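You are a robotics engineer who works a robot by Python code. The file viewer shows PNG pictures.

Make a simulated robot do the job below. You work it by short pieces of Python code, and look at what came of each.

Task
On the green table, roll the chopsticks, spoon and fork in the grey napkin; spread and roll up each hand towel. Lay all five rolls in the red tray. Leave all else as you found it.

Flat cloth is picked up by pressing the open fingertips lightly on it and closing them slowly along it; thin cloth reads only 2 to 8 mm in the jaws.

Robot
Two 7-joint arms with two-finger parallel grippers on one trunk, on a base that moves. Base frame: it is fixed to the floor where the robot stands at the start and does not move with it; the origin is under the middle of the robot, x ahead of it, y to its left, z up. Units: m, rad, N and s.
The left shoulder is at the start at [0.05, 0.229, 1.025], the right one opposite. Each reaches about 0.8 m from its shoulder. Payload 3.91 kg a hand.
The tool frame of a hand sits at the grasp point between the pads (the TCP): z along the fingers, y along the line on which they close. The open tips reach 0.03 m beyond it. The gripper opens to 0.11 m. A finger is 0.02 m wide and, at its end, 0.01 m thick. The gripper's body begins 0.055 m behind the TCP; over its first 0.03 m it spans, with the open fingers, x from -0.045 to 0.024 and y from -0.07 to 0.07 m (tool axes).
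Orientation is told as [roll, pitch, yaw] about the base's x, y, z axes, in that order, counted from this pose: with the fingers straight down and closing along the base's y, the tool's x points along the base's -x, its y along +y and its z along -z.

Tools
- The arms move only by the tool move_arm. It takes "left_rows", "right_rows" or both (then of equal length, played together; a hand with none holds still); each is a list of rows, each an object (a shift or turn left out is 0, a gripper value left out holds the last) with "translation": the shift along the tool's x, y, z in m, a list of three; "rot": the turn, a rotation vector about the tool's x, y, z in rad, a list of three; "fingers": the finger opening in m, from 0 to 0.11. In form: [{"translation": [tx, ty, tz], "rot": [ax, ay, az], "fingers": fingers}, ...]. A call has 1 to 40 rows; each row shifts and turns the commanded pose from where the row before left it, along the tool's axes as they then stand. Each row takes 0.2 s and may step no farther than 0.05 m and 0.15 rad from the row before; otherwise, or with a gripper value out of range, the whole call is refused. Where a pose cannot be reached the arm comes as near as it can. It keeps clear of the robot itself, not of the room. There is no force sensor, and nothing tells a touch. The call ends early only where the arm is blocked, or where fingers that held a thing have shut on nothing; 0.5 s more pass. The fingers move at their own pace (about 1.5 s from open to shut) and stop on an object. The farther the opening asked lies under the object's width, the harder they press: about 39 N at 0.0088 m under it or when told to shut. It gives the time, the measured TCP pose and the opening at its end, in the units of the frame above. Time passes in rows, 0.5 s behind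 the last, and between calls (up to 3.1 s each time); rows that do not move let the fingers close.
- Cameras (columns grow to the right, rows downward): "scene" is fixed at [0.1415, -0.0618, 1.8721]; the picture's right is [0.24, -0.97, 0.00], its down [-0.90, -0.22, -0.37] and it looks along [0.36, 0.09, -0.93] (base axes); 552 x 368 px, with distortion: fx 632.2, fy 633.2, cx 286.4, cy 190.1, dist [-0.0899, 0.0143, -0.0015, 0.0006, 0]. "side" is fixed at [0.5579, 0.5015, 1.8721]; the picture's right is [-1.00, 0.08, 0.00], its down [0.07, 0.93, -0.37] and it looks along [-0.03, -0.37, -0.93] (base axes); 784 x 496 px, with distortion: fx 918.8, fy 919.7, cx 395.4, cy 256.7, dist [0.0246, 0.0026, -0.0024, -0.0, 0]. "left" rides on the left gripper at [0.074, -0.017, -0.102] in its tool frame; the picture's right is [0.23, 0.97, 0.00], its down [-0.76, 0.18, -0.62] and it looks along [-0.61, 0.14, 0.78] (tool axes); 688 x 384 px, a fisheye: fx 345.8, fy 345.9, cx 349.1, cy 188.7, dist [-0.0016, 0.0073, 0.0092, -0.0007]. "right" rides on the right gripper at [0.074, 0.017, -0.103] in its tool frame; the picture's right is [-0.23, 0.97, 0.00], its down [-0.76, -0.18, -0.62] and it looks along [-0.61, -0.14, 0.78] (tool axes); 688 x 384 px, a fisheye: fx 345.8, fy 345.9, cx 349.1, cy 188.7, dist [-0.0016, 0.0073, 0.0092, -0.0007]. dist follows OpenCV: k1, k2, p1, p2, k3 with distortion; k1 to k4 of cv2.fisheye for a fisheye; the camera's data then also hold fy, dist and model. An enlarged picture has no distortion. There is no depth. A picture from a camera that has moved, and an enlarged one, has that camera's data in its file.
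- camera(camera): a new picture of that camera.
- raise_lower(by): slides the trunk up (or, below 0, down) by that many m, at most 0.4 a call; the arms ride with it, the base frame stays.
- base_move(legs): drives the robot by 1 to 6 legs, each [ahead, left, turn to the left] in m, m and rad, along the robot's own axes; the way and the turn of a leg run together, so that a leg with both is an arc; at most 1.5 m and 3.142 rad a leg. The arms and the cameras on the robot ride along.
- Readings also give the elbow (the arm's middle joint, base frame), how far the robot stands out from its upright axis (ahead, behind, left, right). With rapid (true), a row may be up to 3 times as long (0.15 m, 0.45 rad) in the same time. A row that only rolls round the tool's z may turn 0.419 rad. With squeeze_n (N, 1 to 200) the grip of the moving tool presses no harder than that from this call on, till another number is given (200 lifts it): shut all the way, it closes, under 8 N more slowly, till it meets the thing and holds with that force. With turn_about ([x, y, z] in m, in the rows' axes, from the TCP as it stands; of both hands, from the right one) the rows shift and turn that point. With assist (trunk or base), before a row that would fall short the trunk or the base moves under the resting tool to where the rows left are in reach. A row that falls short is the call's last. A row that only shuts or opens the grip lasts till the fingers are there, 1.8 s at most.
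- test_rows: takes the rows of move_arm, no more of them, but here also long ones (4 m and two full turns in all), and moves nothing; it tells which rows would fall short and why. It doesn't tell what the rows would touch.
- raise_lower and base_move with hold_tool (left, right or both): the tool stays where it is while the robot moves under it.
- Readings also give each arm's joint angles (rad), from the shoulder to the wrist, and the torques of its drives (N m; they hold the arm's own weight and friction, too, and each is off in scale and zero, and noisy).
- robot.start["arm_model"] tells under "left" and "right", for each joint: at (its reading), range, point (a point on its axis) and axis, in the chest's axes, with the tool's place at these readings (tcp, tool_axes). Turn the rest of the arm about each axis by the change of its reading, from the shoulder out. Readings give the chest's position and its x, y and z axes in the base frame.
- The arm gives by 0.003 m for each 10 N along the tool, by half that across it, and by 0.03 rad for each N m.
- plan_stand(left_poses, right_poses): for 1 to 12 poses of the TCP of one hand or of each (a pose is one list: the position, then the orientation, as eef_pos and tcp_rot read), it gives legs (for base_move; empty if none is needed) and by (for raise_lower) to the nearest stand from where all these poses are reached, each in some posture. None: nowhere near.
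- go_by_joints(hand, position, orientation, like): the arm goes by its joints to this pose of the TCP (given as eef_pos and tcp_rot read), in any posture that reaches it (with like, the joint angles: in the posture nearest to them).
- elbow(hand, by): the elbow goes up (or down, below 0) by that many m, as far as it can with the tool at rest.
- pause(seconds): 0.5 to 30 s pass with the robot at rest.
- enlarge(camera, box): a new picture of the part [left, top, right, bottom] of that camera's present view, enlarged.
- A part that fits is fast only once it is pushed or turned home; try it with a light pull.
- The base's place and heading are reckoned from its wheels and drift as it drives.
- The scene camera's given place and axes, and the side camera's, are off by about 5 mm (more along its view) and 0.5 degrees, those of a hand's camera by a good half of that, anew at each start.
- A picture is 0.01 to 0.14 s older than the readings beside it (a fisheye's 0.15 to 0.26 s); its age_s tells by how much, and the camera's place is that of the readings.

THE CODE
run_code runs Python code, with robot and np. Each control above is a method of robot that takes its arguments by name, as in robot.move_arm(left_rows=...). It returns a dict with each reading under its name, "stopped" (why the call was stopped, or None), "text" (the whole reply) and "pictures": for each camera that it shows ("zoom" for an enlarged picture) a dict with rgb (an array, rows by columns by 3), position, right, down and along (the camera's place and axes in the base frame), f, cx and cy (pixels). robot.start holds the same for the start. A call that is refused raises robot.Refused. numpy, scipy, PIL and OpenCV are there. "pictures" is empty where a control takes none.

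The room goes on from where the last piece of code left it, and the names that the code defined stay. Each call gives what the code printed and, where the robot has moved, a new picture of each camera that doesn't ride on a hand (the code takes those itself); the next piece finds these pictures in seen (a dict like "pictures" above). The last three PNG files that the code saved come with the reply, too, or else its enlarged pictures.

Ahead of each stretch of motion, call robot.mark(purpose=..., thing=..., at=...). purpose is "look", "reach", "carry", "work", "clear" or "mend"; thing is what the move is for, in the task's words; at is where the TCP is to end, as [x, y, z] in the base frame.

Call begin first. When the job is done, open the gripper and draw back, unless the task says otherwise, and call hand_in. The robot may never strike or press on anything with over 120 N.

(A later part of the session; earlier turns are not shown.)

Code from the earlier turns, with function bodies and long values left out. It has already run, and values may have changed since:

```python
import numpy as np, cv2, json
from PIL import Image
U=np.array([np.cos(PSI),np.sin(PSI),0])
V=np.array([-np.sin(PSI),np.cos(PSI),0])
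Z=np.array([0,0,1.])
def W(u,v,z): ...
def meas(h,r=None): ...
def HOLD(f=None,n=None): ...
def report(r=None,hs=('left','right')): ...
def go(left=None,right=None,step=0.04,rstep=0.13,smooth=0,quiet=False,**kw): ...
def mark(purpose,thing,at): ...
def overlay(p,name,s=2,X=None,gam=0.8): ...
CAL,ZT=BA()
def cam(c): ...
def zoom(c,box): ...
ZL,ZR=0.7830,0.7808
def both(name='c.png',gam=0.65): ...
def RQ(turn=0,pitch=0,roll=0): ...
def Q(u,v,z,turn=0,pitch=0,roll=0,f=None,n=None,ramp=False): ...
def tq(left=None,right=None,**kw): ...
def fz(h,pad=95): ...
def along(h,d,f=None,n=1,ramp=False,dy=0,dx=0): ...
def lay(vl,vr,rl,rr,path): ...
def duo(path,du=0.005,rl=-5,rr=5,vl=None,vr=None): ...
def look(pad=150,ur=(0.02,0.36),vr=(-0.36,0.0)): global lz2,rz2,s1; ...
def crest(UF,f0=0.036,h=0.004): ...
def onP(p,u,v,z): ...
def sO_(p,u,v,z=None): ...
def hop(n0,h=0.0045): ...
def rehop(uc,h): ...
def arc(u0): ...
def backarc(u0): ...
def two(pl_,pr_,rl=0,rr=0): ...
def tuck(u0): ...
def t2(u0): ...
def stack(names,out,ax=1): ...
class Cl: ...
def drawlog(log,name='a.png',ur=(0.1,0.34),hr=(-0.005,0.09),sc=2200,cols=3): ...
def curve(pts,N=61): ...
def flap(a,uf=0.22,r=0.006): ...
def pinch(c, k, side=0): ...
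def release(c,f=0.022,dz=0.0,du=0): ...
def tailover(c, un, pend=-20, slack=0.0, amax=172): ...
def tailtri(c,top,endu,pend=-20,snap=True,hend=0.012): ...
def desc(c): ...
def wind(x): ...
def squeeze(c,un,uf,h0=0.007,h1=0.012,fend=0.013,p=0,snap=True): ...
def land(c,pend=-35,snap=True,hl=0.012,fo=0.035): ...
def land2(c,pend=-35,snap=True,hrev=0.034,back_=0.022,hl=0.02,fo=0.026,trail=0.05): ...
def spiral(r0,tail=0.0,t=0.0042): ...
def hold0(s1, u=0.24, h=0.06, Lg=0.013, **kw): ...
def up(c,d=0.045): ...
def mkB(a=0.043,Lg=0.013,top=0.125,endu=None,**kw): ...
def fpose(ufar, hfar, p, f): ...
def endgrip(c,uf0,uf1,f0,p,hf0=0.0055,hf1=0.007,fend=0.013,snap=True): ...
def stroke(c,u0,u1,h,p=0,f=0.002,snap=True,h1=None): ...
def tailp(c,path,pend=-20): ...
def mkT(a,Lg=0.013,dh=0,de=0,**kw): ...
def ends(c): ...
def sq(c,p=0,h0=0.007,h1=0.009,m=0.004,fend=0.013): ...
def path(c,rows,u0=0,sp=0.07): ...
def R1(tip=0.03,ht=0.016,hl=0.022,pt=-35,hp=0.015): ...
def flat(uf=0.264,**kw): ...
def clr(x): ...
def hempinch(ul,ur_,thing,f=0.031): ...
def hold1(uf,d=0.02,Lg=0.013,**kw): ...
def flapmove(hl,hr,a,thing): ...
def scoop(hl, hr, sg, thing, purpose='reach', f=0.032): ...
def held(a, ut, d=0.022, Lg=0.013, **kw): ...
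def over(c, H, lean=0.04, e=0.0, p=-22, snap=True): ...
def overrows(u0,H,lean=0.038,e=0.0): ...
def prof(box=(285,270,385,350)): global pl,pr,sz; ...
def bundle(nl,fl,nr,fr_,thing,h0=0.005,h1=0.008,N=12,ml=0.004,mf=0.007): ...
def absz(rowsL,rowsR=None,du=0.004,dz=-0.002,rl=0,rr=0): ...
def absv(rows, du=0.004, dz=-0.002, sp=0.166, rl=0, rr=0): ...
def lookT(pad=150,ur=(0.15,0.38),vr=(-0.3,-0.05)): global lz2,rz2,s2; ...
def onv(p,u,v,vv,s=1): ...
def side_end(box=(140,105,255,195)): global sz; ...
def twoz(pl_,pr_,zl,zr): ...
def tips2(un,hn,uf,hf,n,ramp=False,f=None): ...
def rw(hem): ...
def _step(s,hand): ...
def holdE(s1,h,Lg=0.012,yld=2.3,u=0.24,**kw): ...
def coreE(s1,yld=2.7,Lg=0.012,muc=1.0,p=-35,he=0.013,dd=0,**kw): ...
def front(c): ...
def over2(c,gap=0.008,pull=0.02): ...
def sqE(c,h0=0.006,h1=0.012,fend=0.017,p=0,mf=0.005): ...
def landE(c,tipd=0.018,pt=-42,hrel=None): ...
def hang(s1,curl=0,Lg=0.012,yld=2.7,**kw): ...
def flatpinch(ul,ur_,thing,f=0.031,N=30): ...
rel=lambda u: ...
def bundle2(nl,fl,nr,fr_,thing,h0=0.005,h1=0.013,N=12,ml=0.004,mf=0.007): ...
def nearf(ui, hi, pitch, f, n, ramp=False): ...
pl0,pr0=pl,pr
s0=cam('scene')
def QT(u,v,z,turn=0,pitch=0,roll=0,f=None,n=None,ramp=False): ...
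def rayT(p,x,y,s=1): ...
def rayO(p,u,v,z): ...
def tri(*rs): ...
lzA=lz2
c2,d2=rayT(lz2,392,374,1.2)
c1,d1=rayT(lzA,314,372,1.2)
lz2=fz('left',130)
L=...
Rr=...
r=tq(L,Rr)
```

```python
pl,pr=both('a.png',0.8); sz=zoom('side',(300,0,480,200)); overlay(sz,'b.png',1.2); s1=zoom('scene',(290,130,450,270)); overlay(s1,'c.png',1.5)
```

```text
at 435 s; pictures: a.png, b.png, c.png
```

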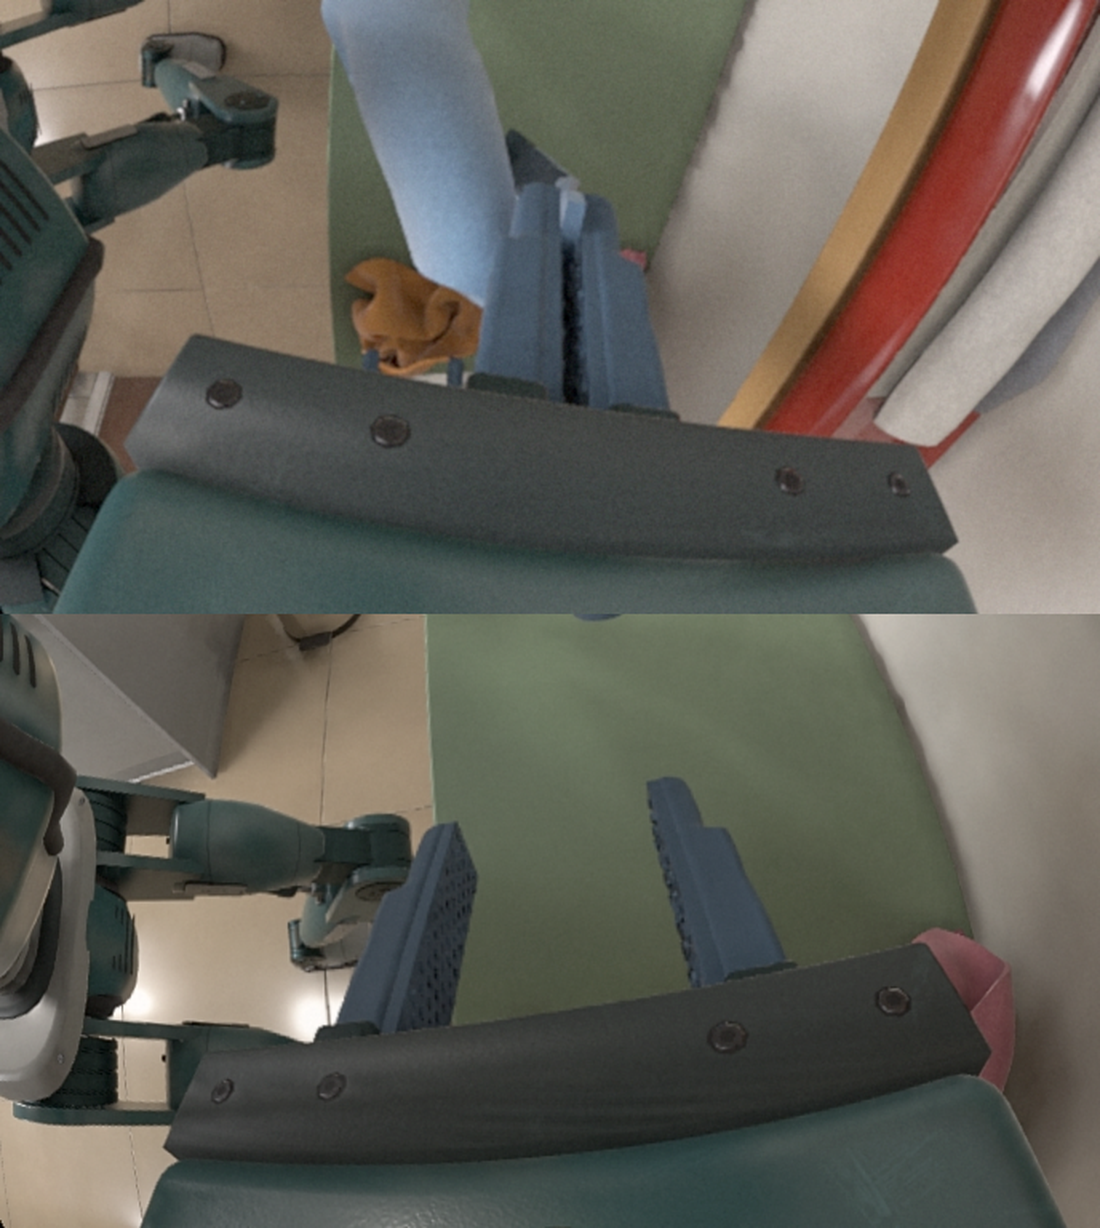

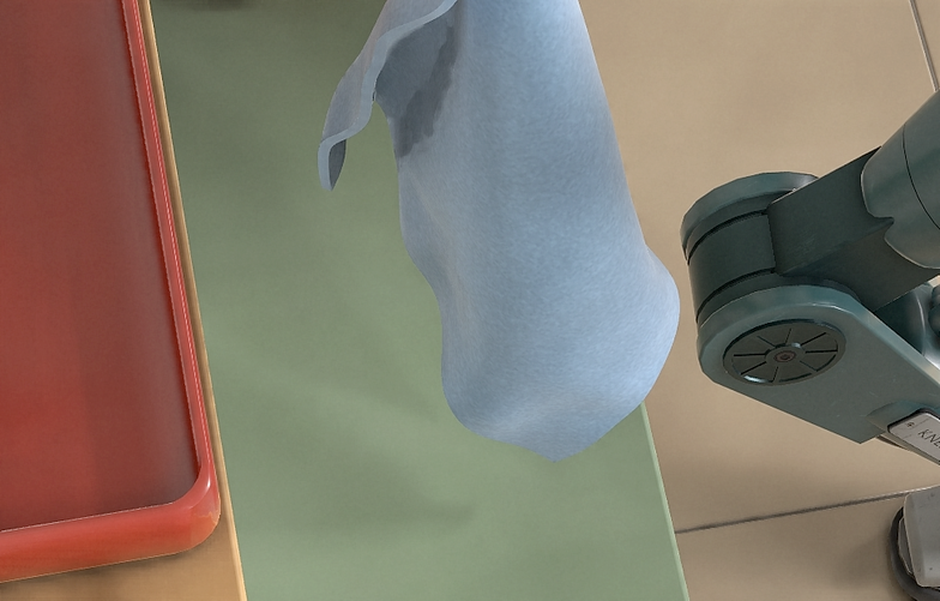

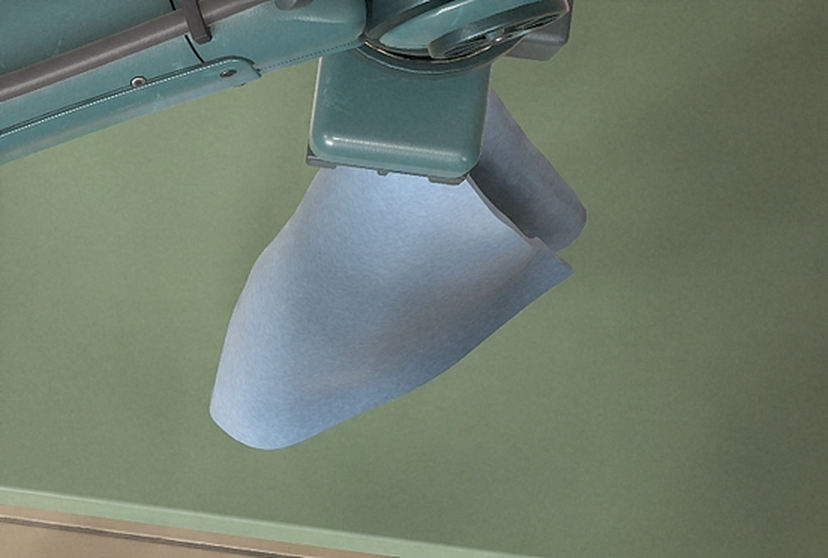

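```python
def ond(ray,c0,dist):
    c,d=ray; b=d@(c-c0); q=b*b-((c-c0)@(c-c0)-dist**2)
    return None if q<0 else np.round(c+d*(-b+np.sqrt(q)),4)
g=np.array([0.08,-0.29,1.12])
for dd in (0.21,0.225): print('near corner',ond(rayT(s1,573,270,1.5),g,dd),'far corner',ond(rayT(sz,328,190,1.2),g,dd))
print('far tri',tri(rayT(sz,328,190,1.2),rayT(pl,510,132,1.6)))
print('lobe',ond(rayT(s1,585,220,1.5),g,0.24),'left lobe',tri(rayT(s1,245,445,1.5),rayT(sz,670,330,1.2)))
for k in range(4):
    p=zoom('scene',(290,130,450,270)); overlay(p,'t%d.png'%k,0.8); print(p.get('age_s'))
Image.fromarray(np.vstack([np.hstack([np.array(Image.open('t%d.png'%k)) for k in (0,1)]),np.hstack([np.array(Image.open('t%d.png'%k)) for k in (2,3)])])).save('a.png')
```

```text
near corner [ 0.0835 -0.3824  0.9314] far corner [ 0.132  -0.3383  0.9223]
near corner [ 0.0898 -0.3848  0.9162] far corner [ 0.1313 -0.3473  0.9086]
far tri (array([ 0.1314, -0.3575,  0.8953]), [0.0014, 0.0014])
lobe [ 0.117  -0.3899  0.9049] left lobe (array([ 0.0063, -0.265 ,  0.8983]), [0.0027, 0.0027])
0.125
0.125
0.125
0.125
at 436 s; pictures: t2.png, t3.png, a.png
```

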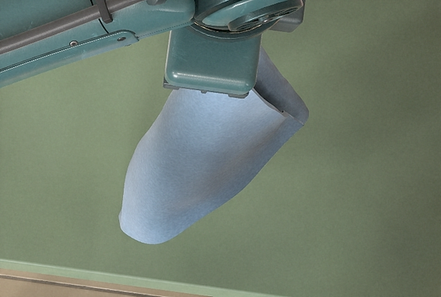

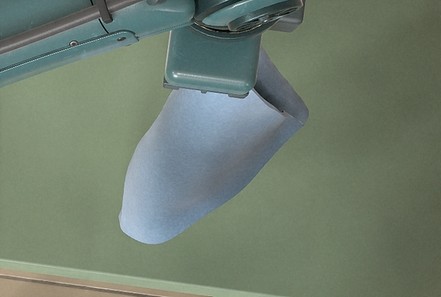

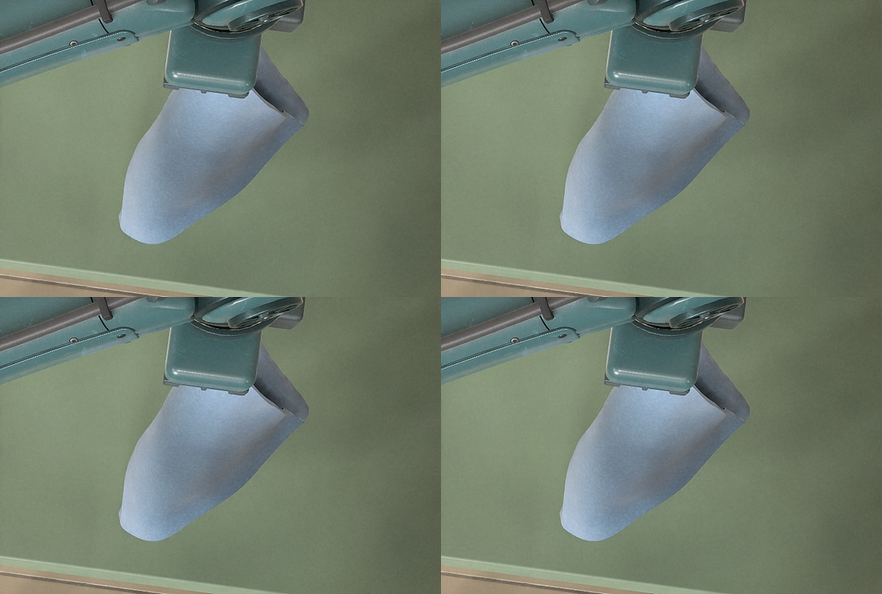

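```python
Rr=[Q(0.10,-0.425,0.925,20,-4,58,0.036,3)]
print([clr(x) for x in Rr]); r=tq(None,Rr)
if 'every row' in r['text']:
    mark('reach','blue hand towel',W(0.09,-0.385,0.92)); go(None,Rr,quiet=True,squeeze_n=200); report(hs=('right',))
    pr=cam('right'); overlay(pr,'a.png',1.6); s1=zoom('scene',(330,130,490,270)); overlay(s1,'c.png',1.5); rz2=fz('right',190); overlay(rz2,'b.png',1.3)
```

```text
[0.039]
3 every row is in reach
right tip [ 0.0991 -0.4254  0.9251] err mm [-0.7 -0.5 -0.1] rot err [0.006 0.005 0.003] open 0.0355 q [1.74, 0.74, -1.75, 1.76, -0.51, 0.94, -1.32] tq [13.5, 0.89, 6.51, 0.24, 0.44, -0.39, -0.22] elb [-0.0202 -0.8459  1.0629]
t 437.4 stopped None chest z 1.0245
at 438 s; pictures: scene, side, a.png, c.png, b.png
```

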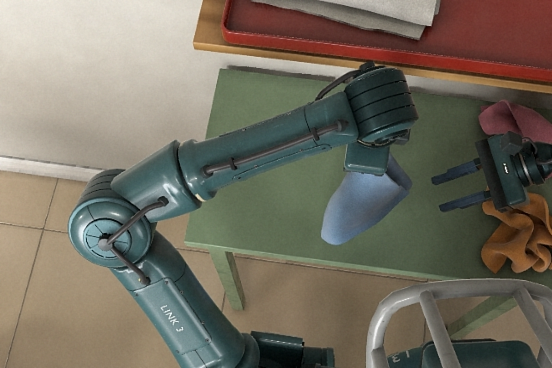

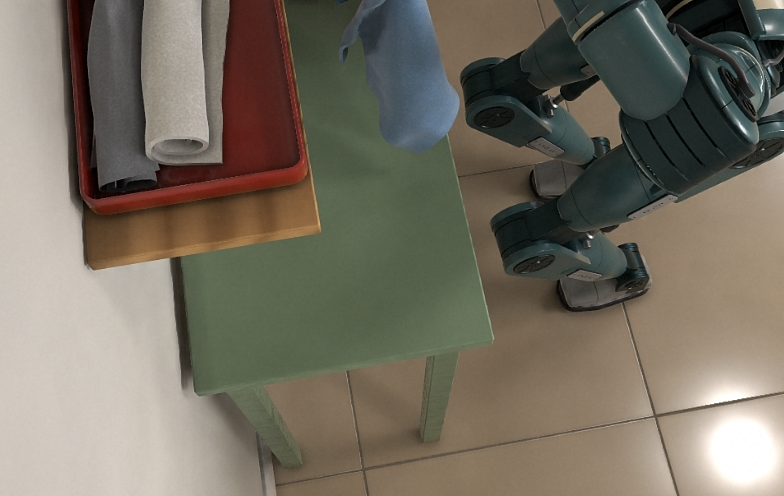

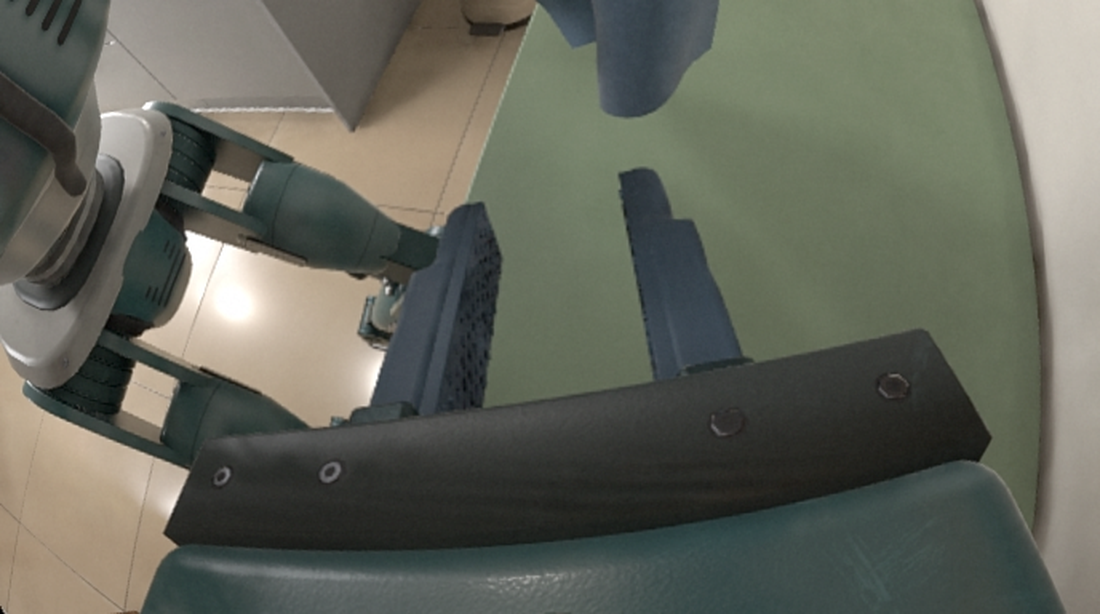

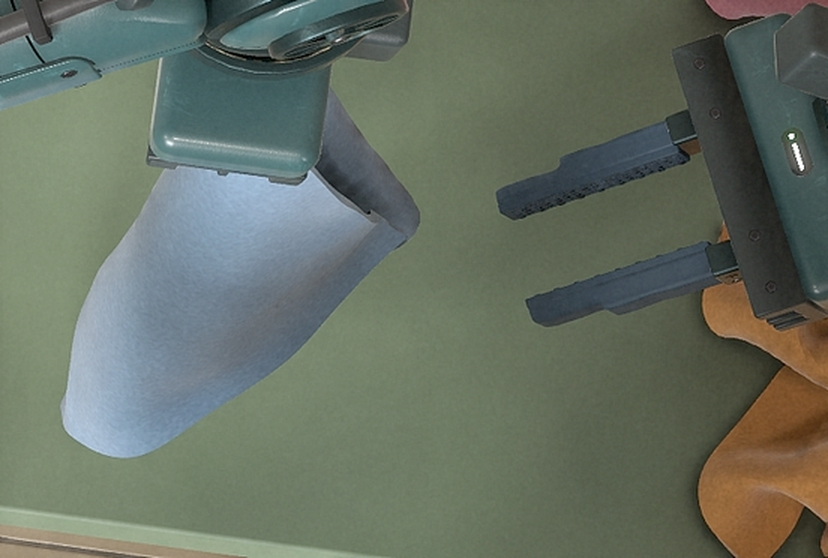

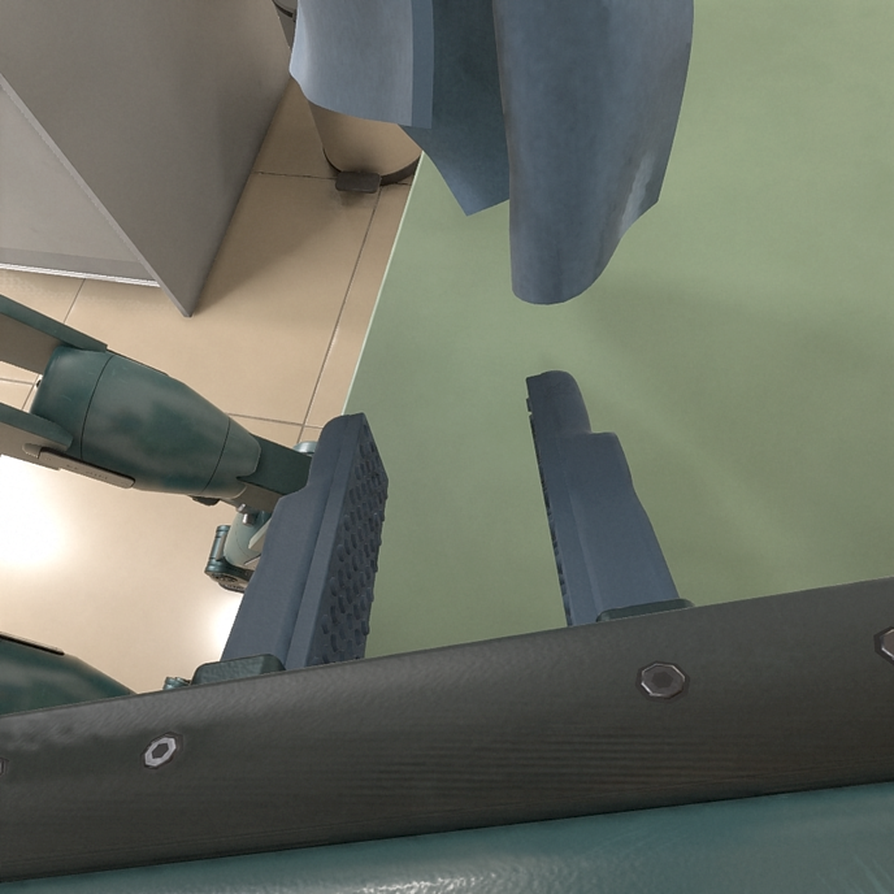

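```python
print('corner',tri(rayT(rz2,422,127,1.3),rayT(s1,373,213,1.5)))
print('bottom',tri(rayT(rz2,468,215,1.3),rayT(s1,406,241,1.5)))
print('lobe',tri(rayT(rz2,548,303,1.3),rayT(s1,419,218,1.5)))
print('hem up',[tri(rayT(rz2,422,2,1.3),rayT(s1,x,y,1.5)) for x,y in [(365,208),(355,204),(345,198),(335,191)]])
print('lower hem',[tri(rayT(rz2,310,101,1.3),rayT(s1,x,y,1.5)) for x,y in [(330,270),(300,310),(260,350),(200,410)]])
pr=cam('right'); p2=zoom('right',(290,0,470,120)); overlay(p2,'b.png',1.3); s2=zoom('scene',(370,160,430,210)); overlay(s2,'c.png',1.5)
```

```text
corner (array([ 0.0886, -0.3647,  0.9569]), [0.0064, 0.0064])
bottom (array([ 0.0932, -0.3771,  0.9394]), [0.0013, 0.0013])
lobe (array([ 0.1131, -0.3844,  0.9196]), [0.002, 0.002])
hem up [(array([ 0.0862, -0.3569,  0.9747]), [0.0022, 0.0022]), (array([ 0.0865, -0.3537,  0.9736]), [0.0036, 0.0036]), (array([ 0.0871, -0.3507,  0.9727]), [0.0053, 0.0053]), (array([ 0.0879, -0.3477,  0.972 ]), [0.0073, 0.0073])]
lower hem [(array([ 0.0607, -0.353 ,  0.9552]), [0.01, 0.01]), (array([ 0.0502, -0.342 ,  0.9438]), [0.0064, 0.0064]), (array([ 0.0387, -0.3278,  0.9305]), [0.0037, 0.0037]), (array([ 0.0211, -0.3059,  0.9102]), [0.0004, 0.0004])]
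at 439 s; pictures: b.png, c.png
```

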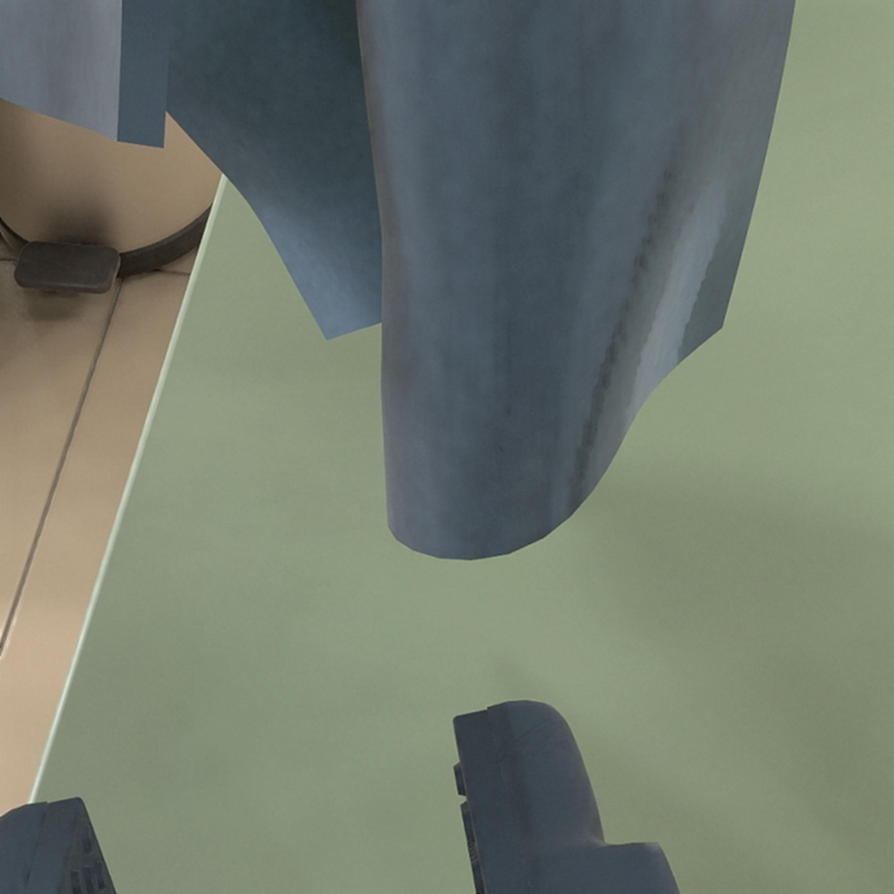

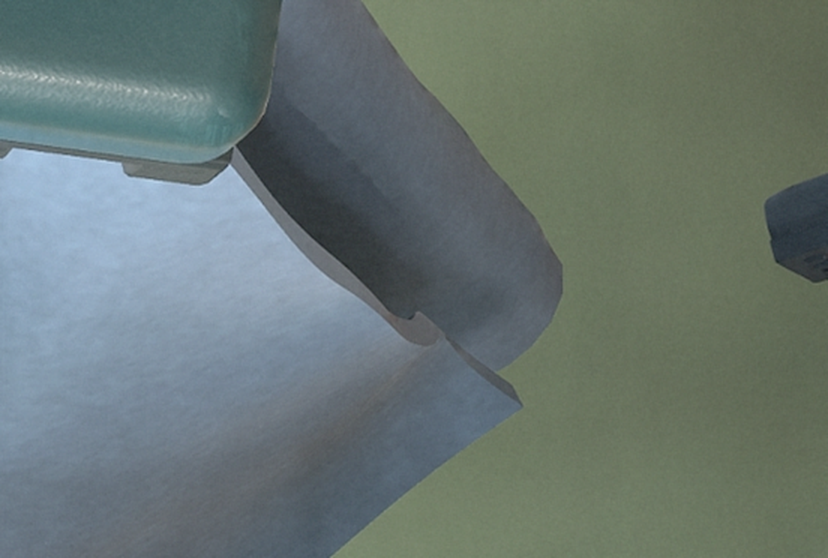

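```python
p2=zoom('right',(290,0,470,120)); s2=zoom('scene',(370,160,430,210)); overlay(p2,'b.png',1.3); overlay(s2,'c.png',1.5)
c=tri(rayT(p2,140,143,1.3),rayT(s2,520,400,1.5)); print('corner',c,np.linalg.norm(c[0]-g))
print('lobe',tri(rayT(p2,470,558,1.3),rayT(s2,560,290,1.5)))
print('hem up',[tri(rayT(p2,143,2,1.3),rayT(s2,x,y,1.5)) for x,y in [(490,372),(465,355),(445,338),(420,330)]])
print('lower',[tri(rayT(p2,2,100,1.3),rayT(s2,x,y,1.5)) for x,y in [(470,445),(420,485),(380,515),(335,555)]])
print(meas('right')[1].T@np.array([U,V,Z]).T)
```

```text
corner (array([ 0.077 , -0.3755,  0.959 ]), [0.0022, 0.0022]) 0.18231908841369313
lobe (array([ 0.1104, -0.3866,  0.9201]), [0.0013, 0.0013])
hem up [(array([ 0.0773, -0.3697,  0.9677]), [0.0026, 0.0026]), (array([ 0.078 , -0.3672,  0.967 ]), [0.0008, 0.0008]), (array([ 0.0788, -0.3652,  0.9666]), [0.0008, 0.0008]), (array([ 0.079 , -0.3625,  0.9654]), [0.002, 0.002])]
lower [(array([ 0.0655, -0.3708,  0.9612]), [0.0013, 0.0013]), (array([ 0.0615, -0.3648,  0.9559]), [0.0006, 0.0006]), (array([ 0.0584, -0.3601,  0.9518]), [0.0002, 0.0002]), (array([ 0.0543, -0.3546,  0.9467]), [0.0007, 0.0007])]
[[-0.23470614  0.47159289  0.85000775]
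 [ 0.93653532  0.34396146  0.06776504]
 [-0.26041239  0.81196715 -0.52239327]]
at 439 s; pictures: b.png, c.png
```

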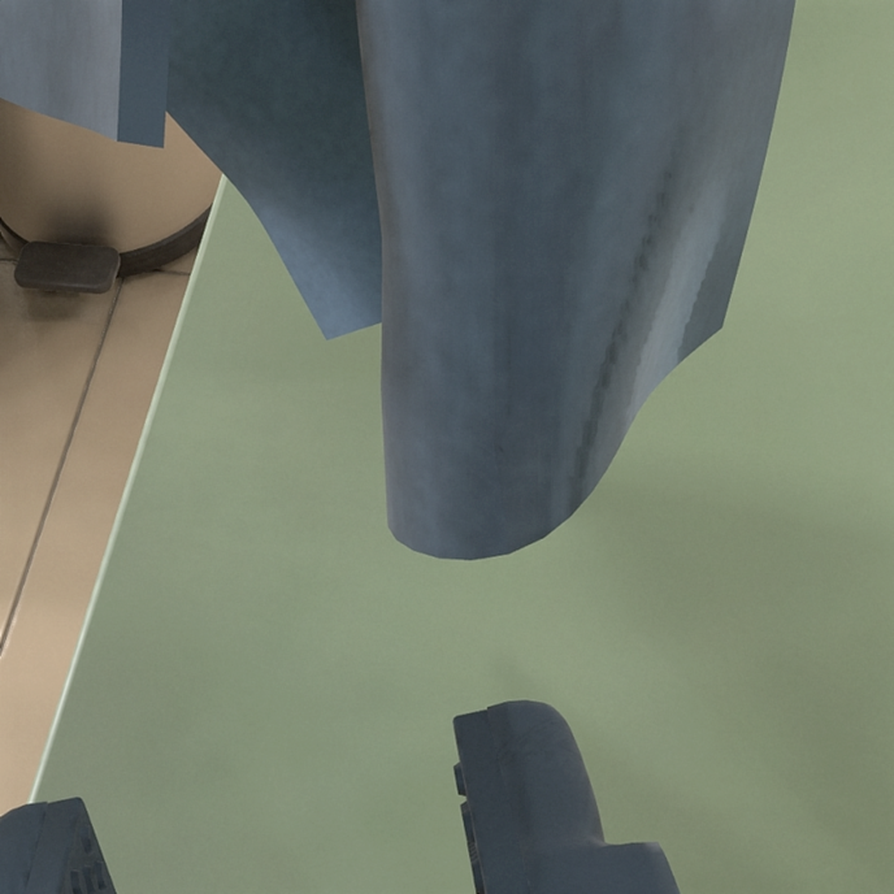

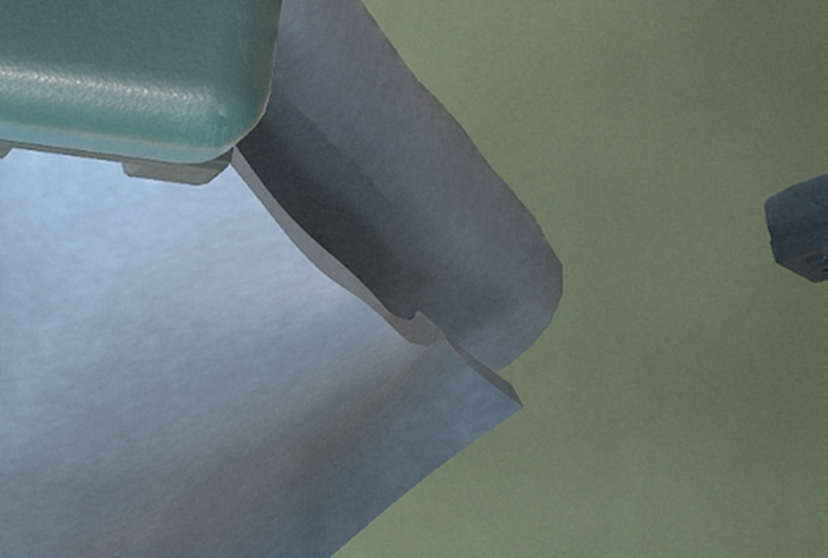

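```python
Rm=RQ(28,-4,58); ax=(Rm.T@np.array([U,V,Z]).T); cc=c[0]
def at(dx,dy,dz,f,n): 
    t=cc+dx*ax[0]+dy*ax[1]+dz*ax[2]; return Q(*t,28,-4,58,f,n)
Rr=[at(0.007,-0.006,-0.022,0.03,2),at(0.009,-0.006,0.019,0.03,2)]
print([clr(x) for x in Rr]); r=tq(None,Rr)
if 'every row' in r['text']:
    mark('reach','blue hand towel',Rr[-1]); go(None,Rr,quiet=True); report(hs=('right',))
    rz2=fz('right',150); overlay(rz2,'b.png',1.3); s2=zoom('scene',(350,150,450,230)); overlay(s2,'c.png',1.5)
```

```text
[-0.006, 0.019]
4 every row is in reach
right tip [ 0.0611 -0.3606  0.9565] err mm [-0.9 -0.8  0.3] rot err [0.001 0.001 0.002] open 0.0306 q [1.8, 0.55, -1.71, 1.74, -0.47, 0.94, -1.27] tq [12.74, 0.83, 6.44, -0.41, 0.63, -0.38, -0.28] elb [ 0.0073 -0.7972  1.0838]
t 440.0 stopped None chest z 1.024
at 441 s; pictures: scene, side, b.png, c.png
```

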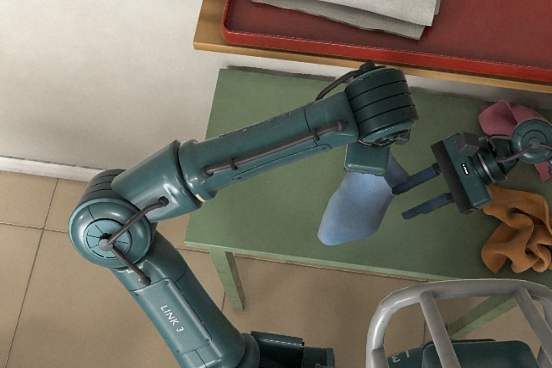

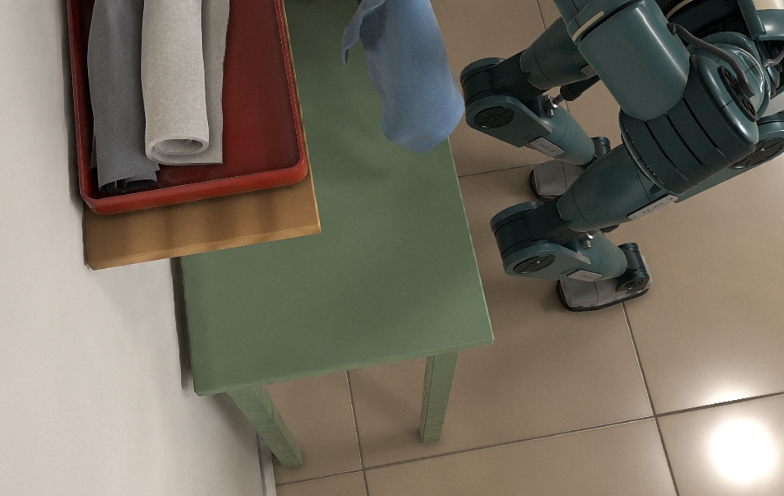

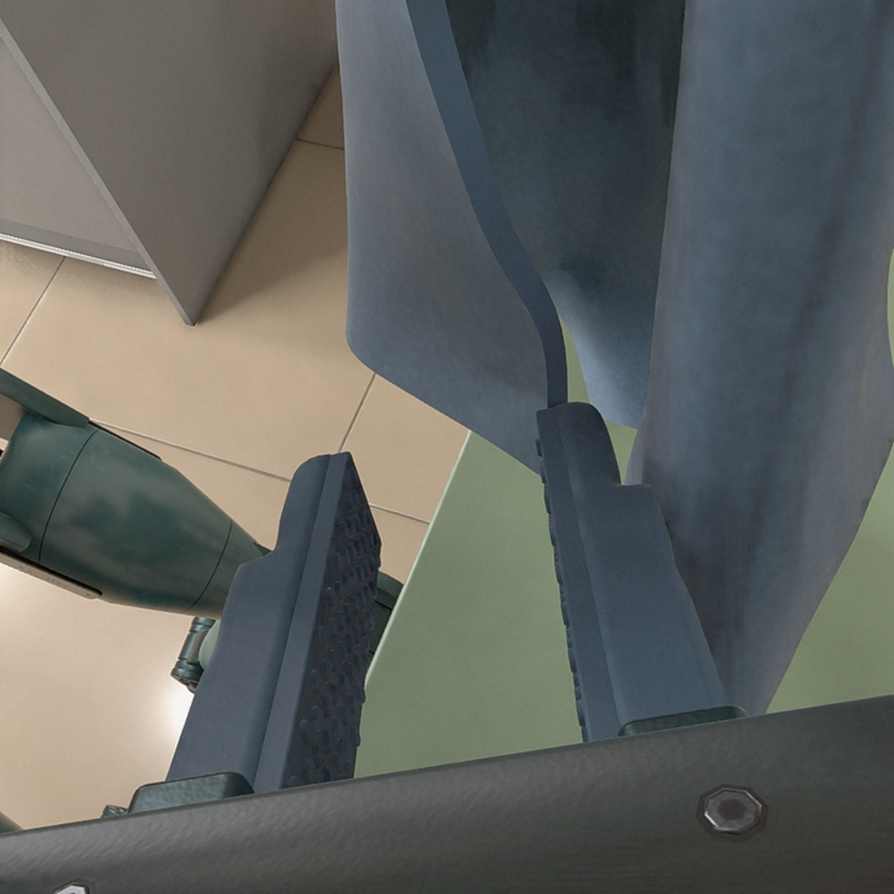

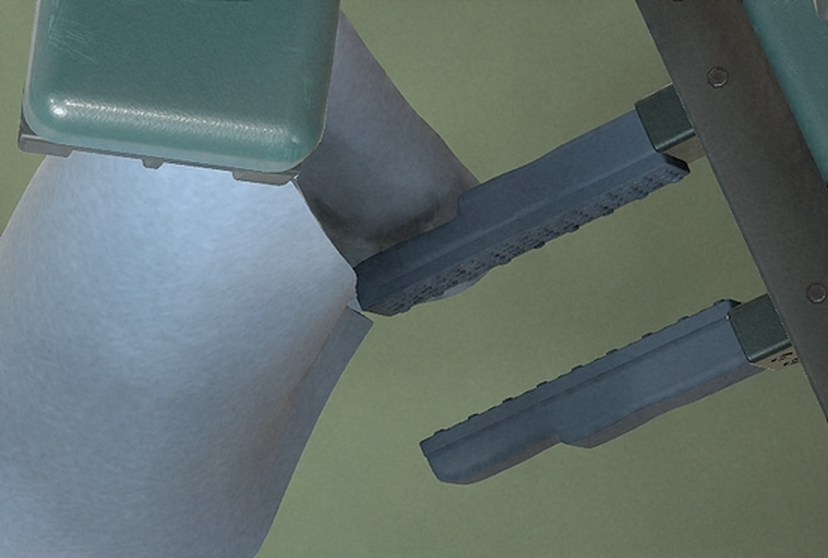

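```python
rz2=fz('right',150); overlay(rz2,'b.png',1.3); s2=zoom('scene',(350,150,450,230)); overlay(s2,'c.png',1.5)
def intool(h,x):
    p,Rm=meas(h); return np.round(Rm.T@(W(*x)-(p+0.03*Rm[:,2])),4)
for px in [(555,480),(565,490)]:
    c=tri(rayT(rz2,*px,1.3),rayT(s2,368,318,1.5)); print(c,intool('right',c[0]),np.linalg.norm(c[0]-g))
c=tri(rayT(rz2,535,295,1.3),rayT(s2,352,275,1.5)); print('kink',c,intool('right',c[0]))
c=tri(rayT(rz2,543,410,1.3),rayT(s2,360,290,1.5)); print('fingertip',c,intool('right',c[0]))
c=tri(rayT(rz2,345,455,1.3),rayT(s2,420,445,1.5)); print('near fingertip',c,intool('right',c[0]))
```

```text
(array([ 0.0768, -0.353 ,  0.9496]), [0.0011, 0.0011]) [-0.0072  0.0169  0.0037] 0.18170140340679825
(array([ 0.0784, -0.3532,  0.9464]), [0.0015, 0.0015]) [-0.0105  0.018   0.0046] 0.1847532408376103
kink (array([ 0.071 , -0.3441,  0.9868]), [0.0014, 0.0014]) [ 0.0299  0.0186 -0.007 ]
fingertip (array([ 0.0748, -0.3493,  0.9673]), [0.0001, 0.0001]) [ 0.01    0.0181 -0.0021]
near fingertip (array([ 0.0433, -0.3651,  0.962 ]), [0.0006, 0.0006]) [ 0.0081 -0.0174  0.0002]
at 443 s; pictures: b.png, c.png
```

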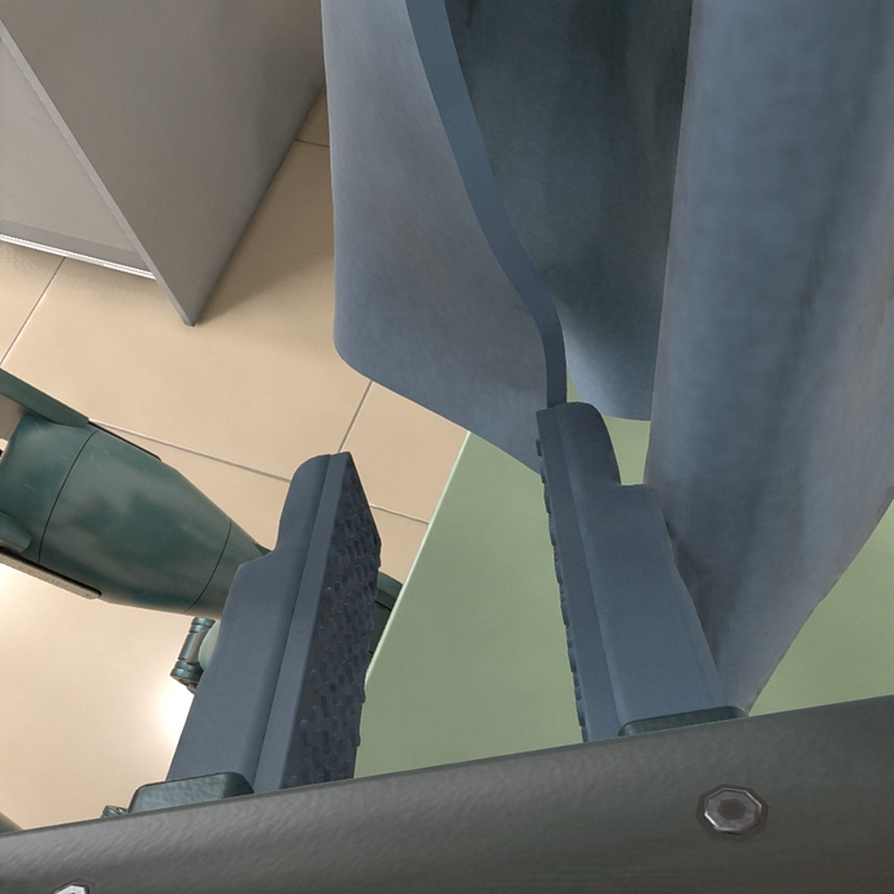

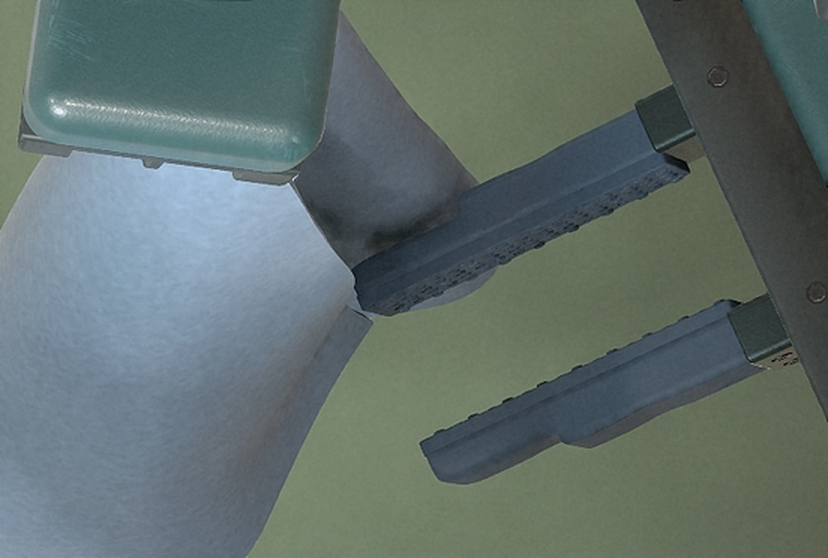

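```python
Rr=[at(0.008,-0.004,-0.004,0.03,2),at(0.008,0.005,-0.003,0.03,1),at(0.008,0.004,0.020,0.03,2)]
print([clr(x) for x in Rr]); 
mark('mend','blue hand towel',Rr[-1]); go(None,Rr,quiet=True); report(hs=('right',))
rz2=fz('right',150); overlay(rz2,'b.png',1.3); s2=zoom('scene',(350,150,450,230)); overlay(s2,'c.png',1.5)
```

```text
[0.004, -0.001, 0.014]
right tip [ 0.0705 -0.3553  0.9558] err mm [-0.2 -0.6  0.2] rot err [0.003 0.003 0.002] open 0.0306 q [1.78, 0.53, -1.7, 1.69, -0.48, 0.96, -1.27] tq [12.93, 0.78, 6.56, -0.69, 0.49, -0.39, -0.25] elb [ 0.0119 -0.7906  1.0801]
t 444.1 stopped None chest z 1.024
at 445 s; pictures: scene, side, b.png, c.png
```

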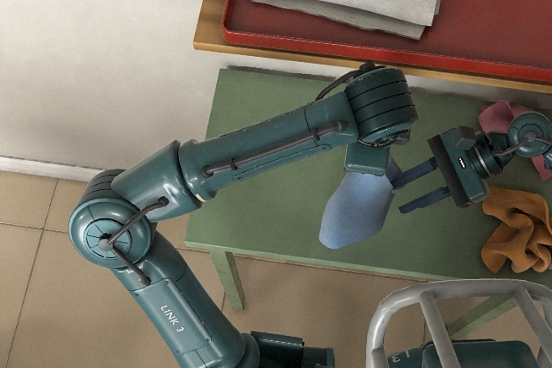

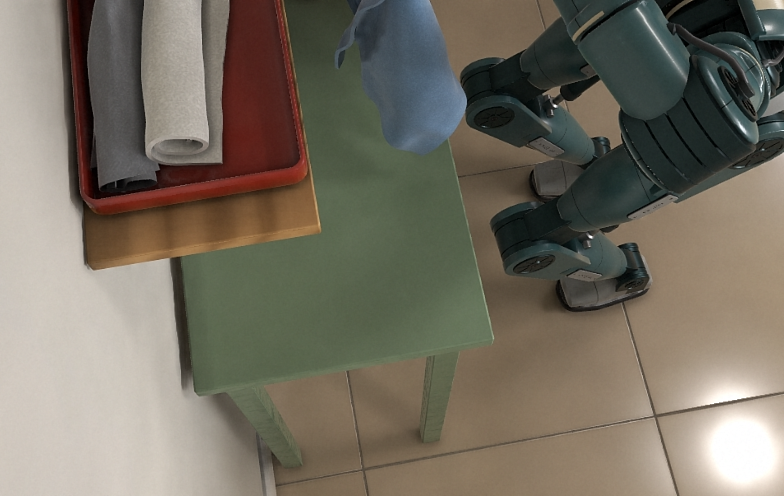

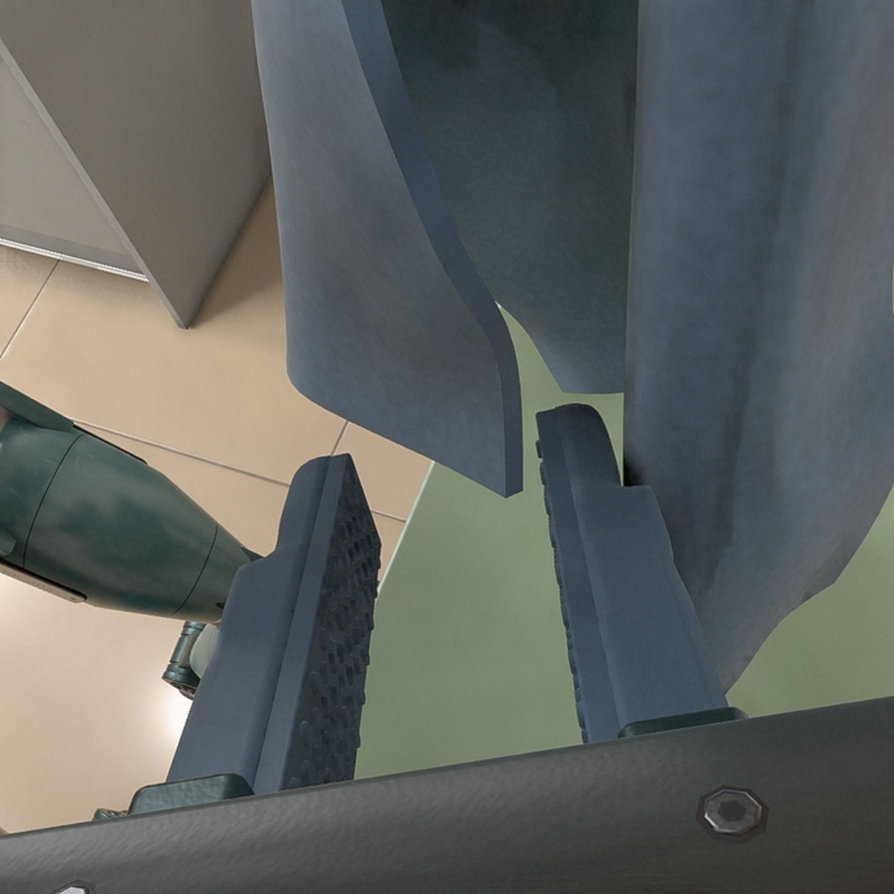

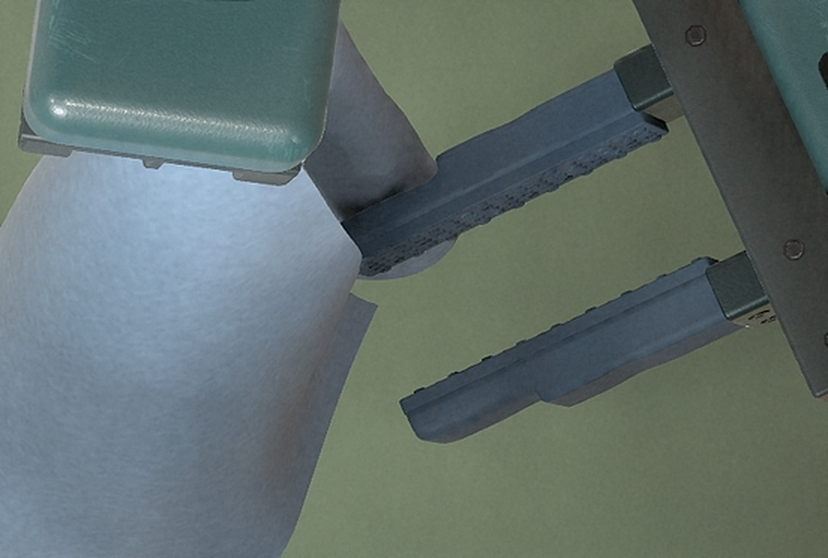

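```python
rz2=fz('right',150); overlay(rz2,'b.png',1.3); s2=zoom('scene',(350,150,450,230)); overlay(s2,'c.png',1.5)
c=tri(rayT(rz2,514,495,1.3),rayT(s2,376,303,1.5)); print(c,intool('right',c[0]),np.linalg.norm(c[0]-g))
c2=tri(rayT(rz2,495,320,1.3),rayT(s2,358,255,1.5)); print('kink',c2,intool('right',c2[0]))
for px in [(400,445),(330,410)]:
    print(px,sorted([tri(rayT(rz2,*px,1.3),rayT(s2,x,y,1.5)) for x,y in [(365,330),(350,365),(338,400),(325,440),(310,480),(295,520),(283,555)]],key=lambda b:b[1][0])[:1])
```

```text
(array([ 0.0806, -0.354 ,  0.9504]), [0.0016, 0.0016]) [-0.007   0.0091  0.0001] 0.18127470866064033
kink (array([ 0.0764, -0.3448,  0.986 ]), [0.0017, 0.0017]) [ 0.0285  0.0122 -0.01  ]
(400, 445) [(array([ 0.0566, -0.3486,  0.948 ]), [0.0005, 0.0005])]
(330, 410) [(array([ 0.0385, -0.3441,  0.9448]), [0.0008, 0.0008])]
at 445 s; pictures: b.png, c.png
```

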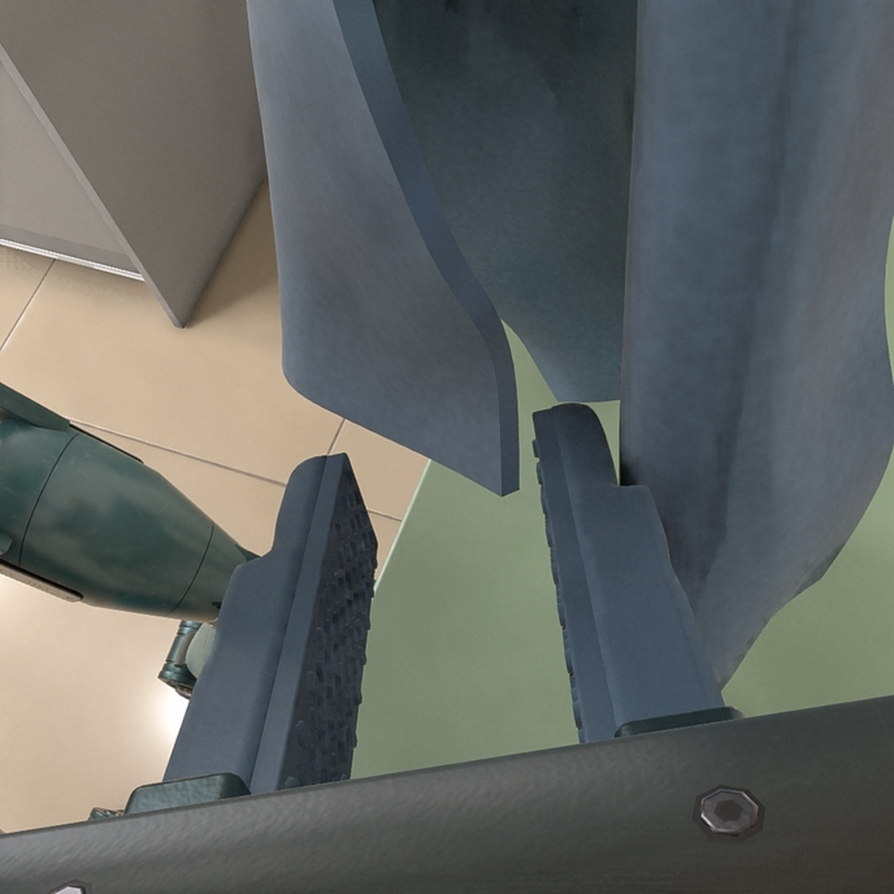

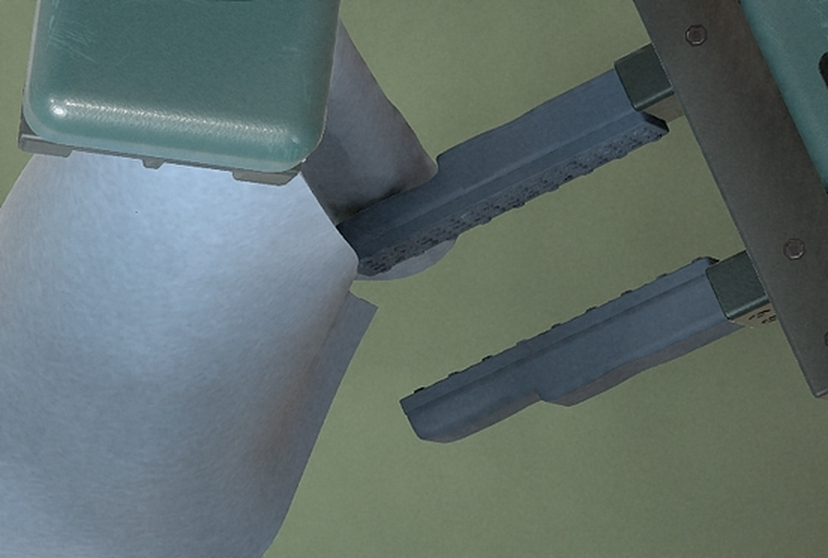

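```python
Rr=[at(0.011,0.002,0.040,0.03,2)]
mark('reach','blue hand towel',Rr[-1]); go(None,Rr,quiet=True); report(hs=('right',))
rz2=fz('right',150); overlay(rz2,'b.png',1.3); s2=zoom('scene',(350,150,450,230)); overlay(s2,'c.png',1.5)
```

```text
right tip [ 0.0609 -0.34    0.9475] err mm [ 0.1 -0.9  0.1] rot err [0.002 0.002 0.002] open 0.0306 q [1.79, 0.49, -1.73, 1.72, -0.48, 0.9, -1.27] tq [13.08, 0.52, 6.72, -1.02, 0.51, -0.4, -0.19] elb [ 0.016  -0.7809  1.0829]
t 446.4 stopped None chest z 1.0249
at 447 s; pictures: scene, side, b.png, c.png
```

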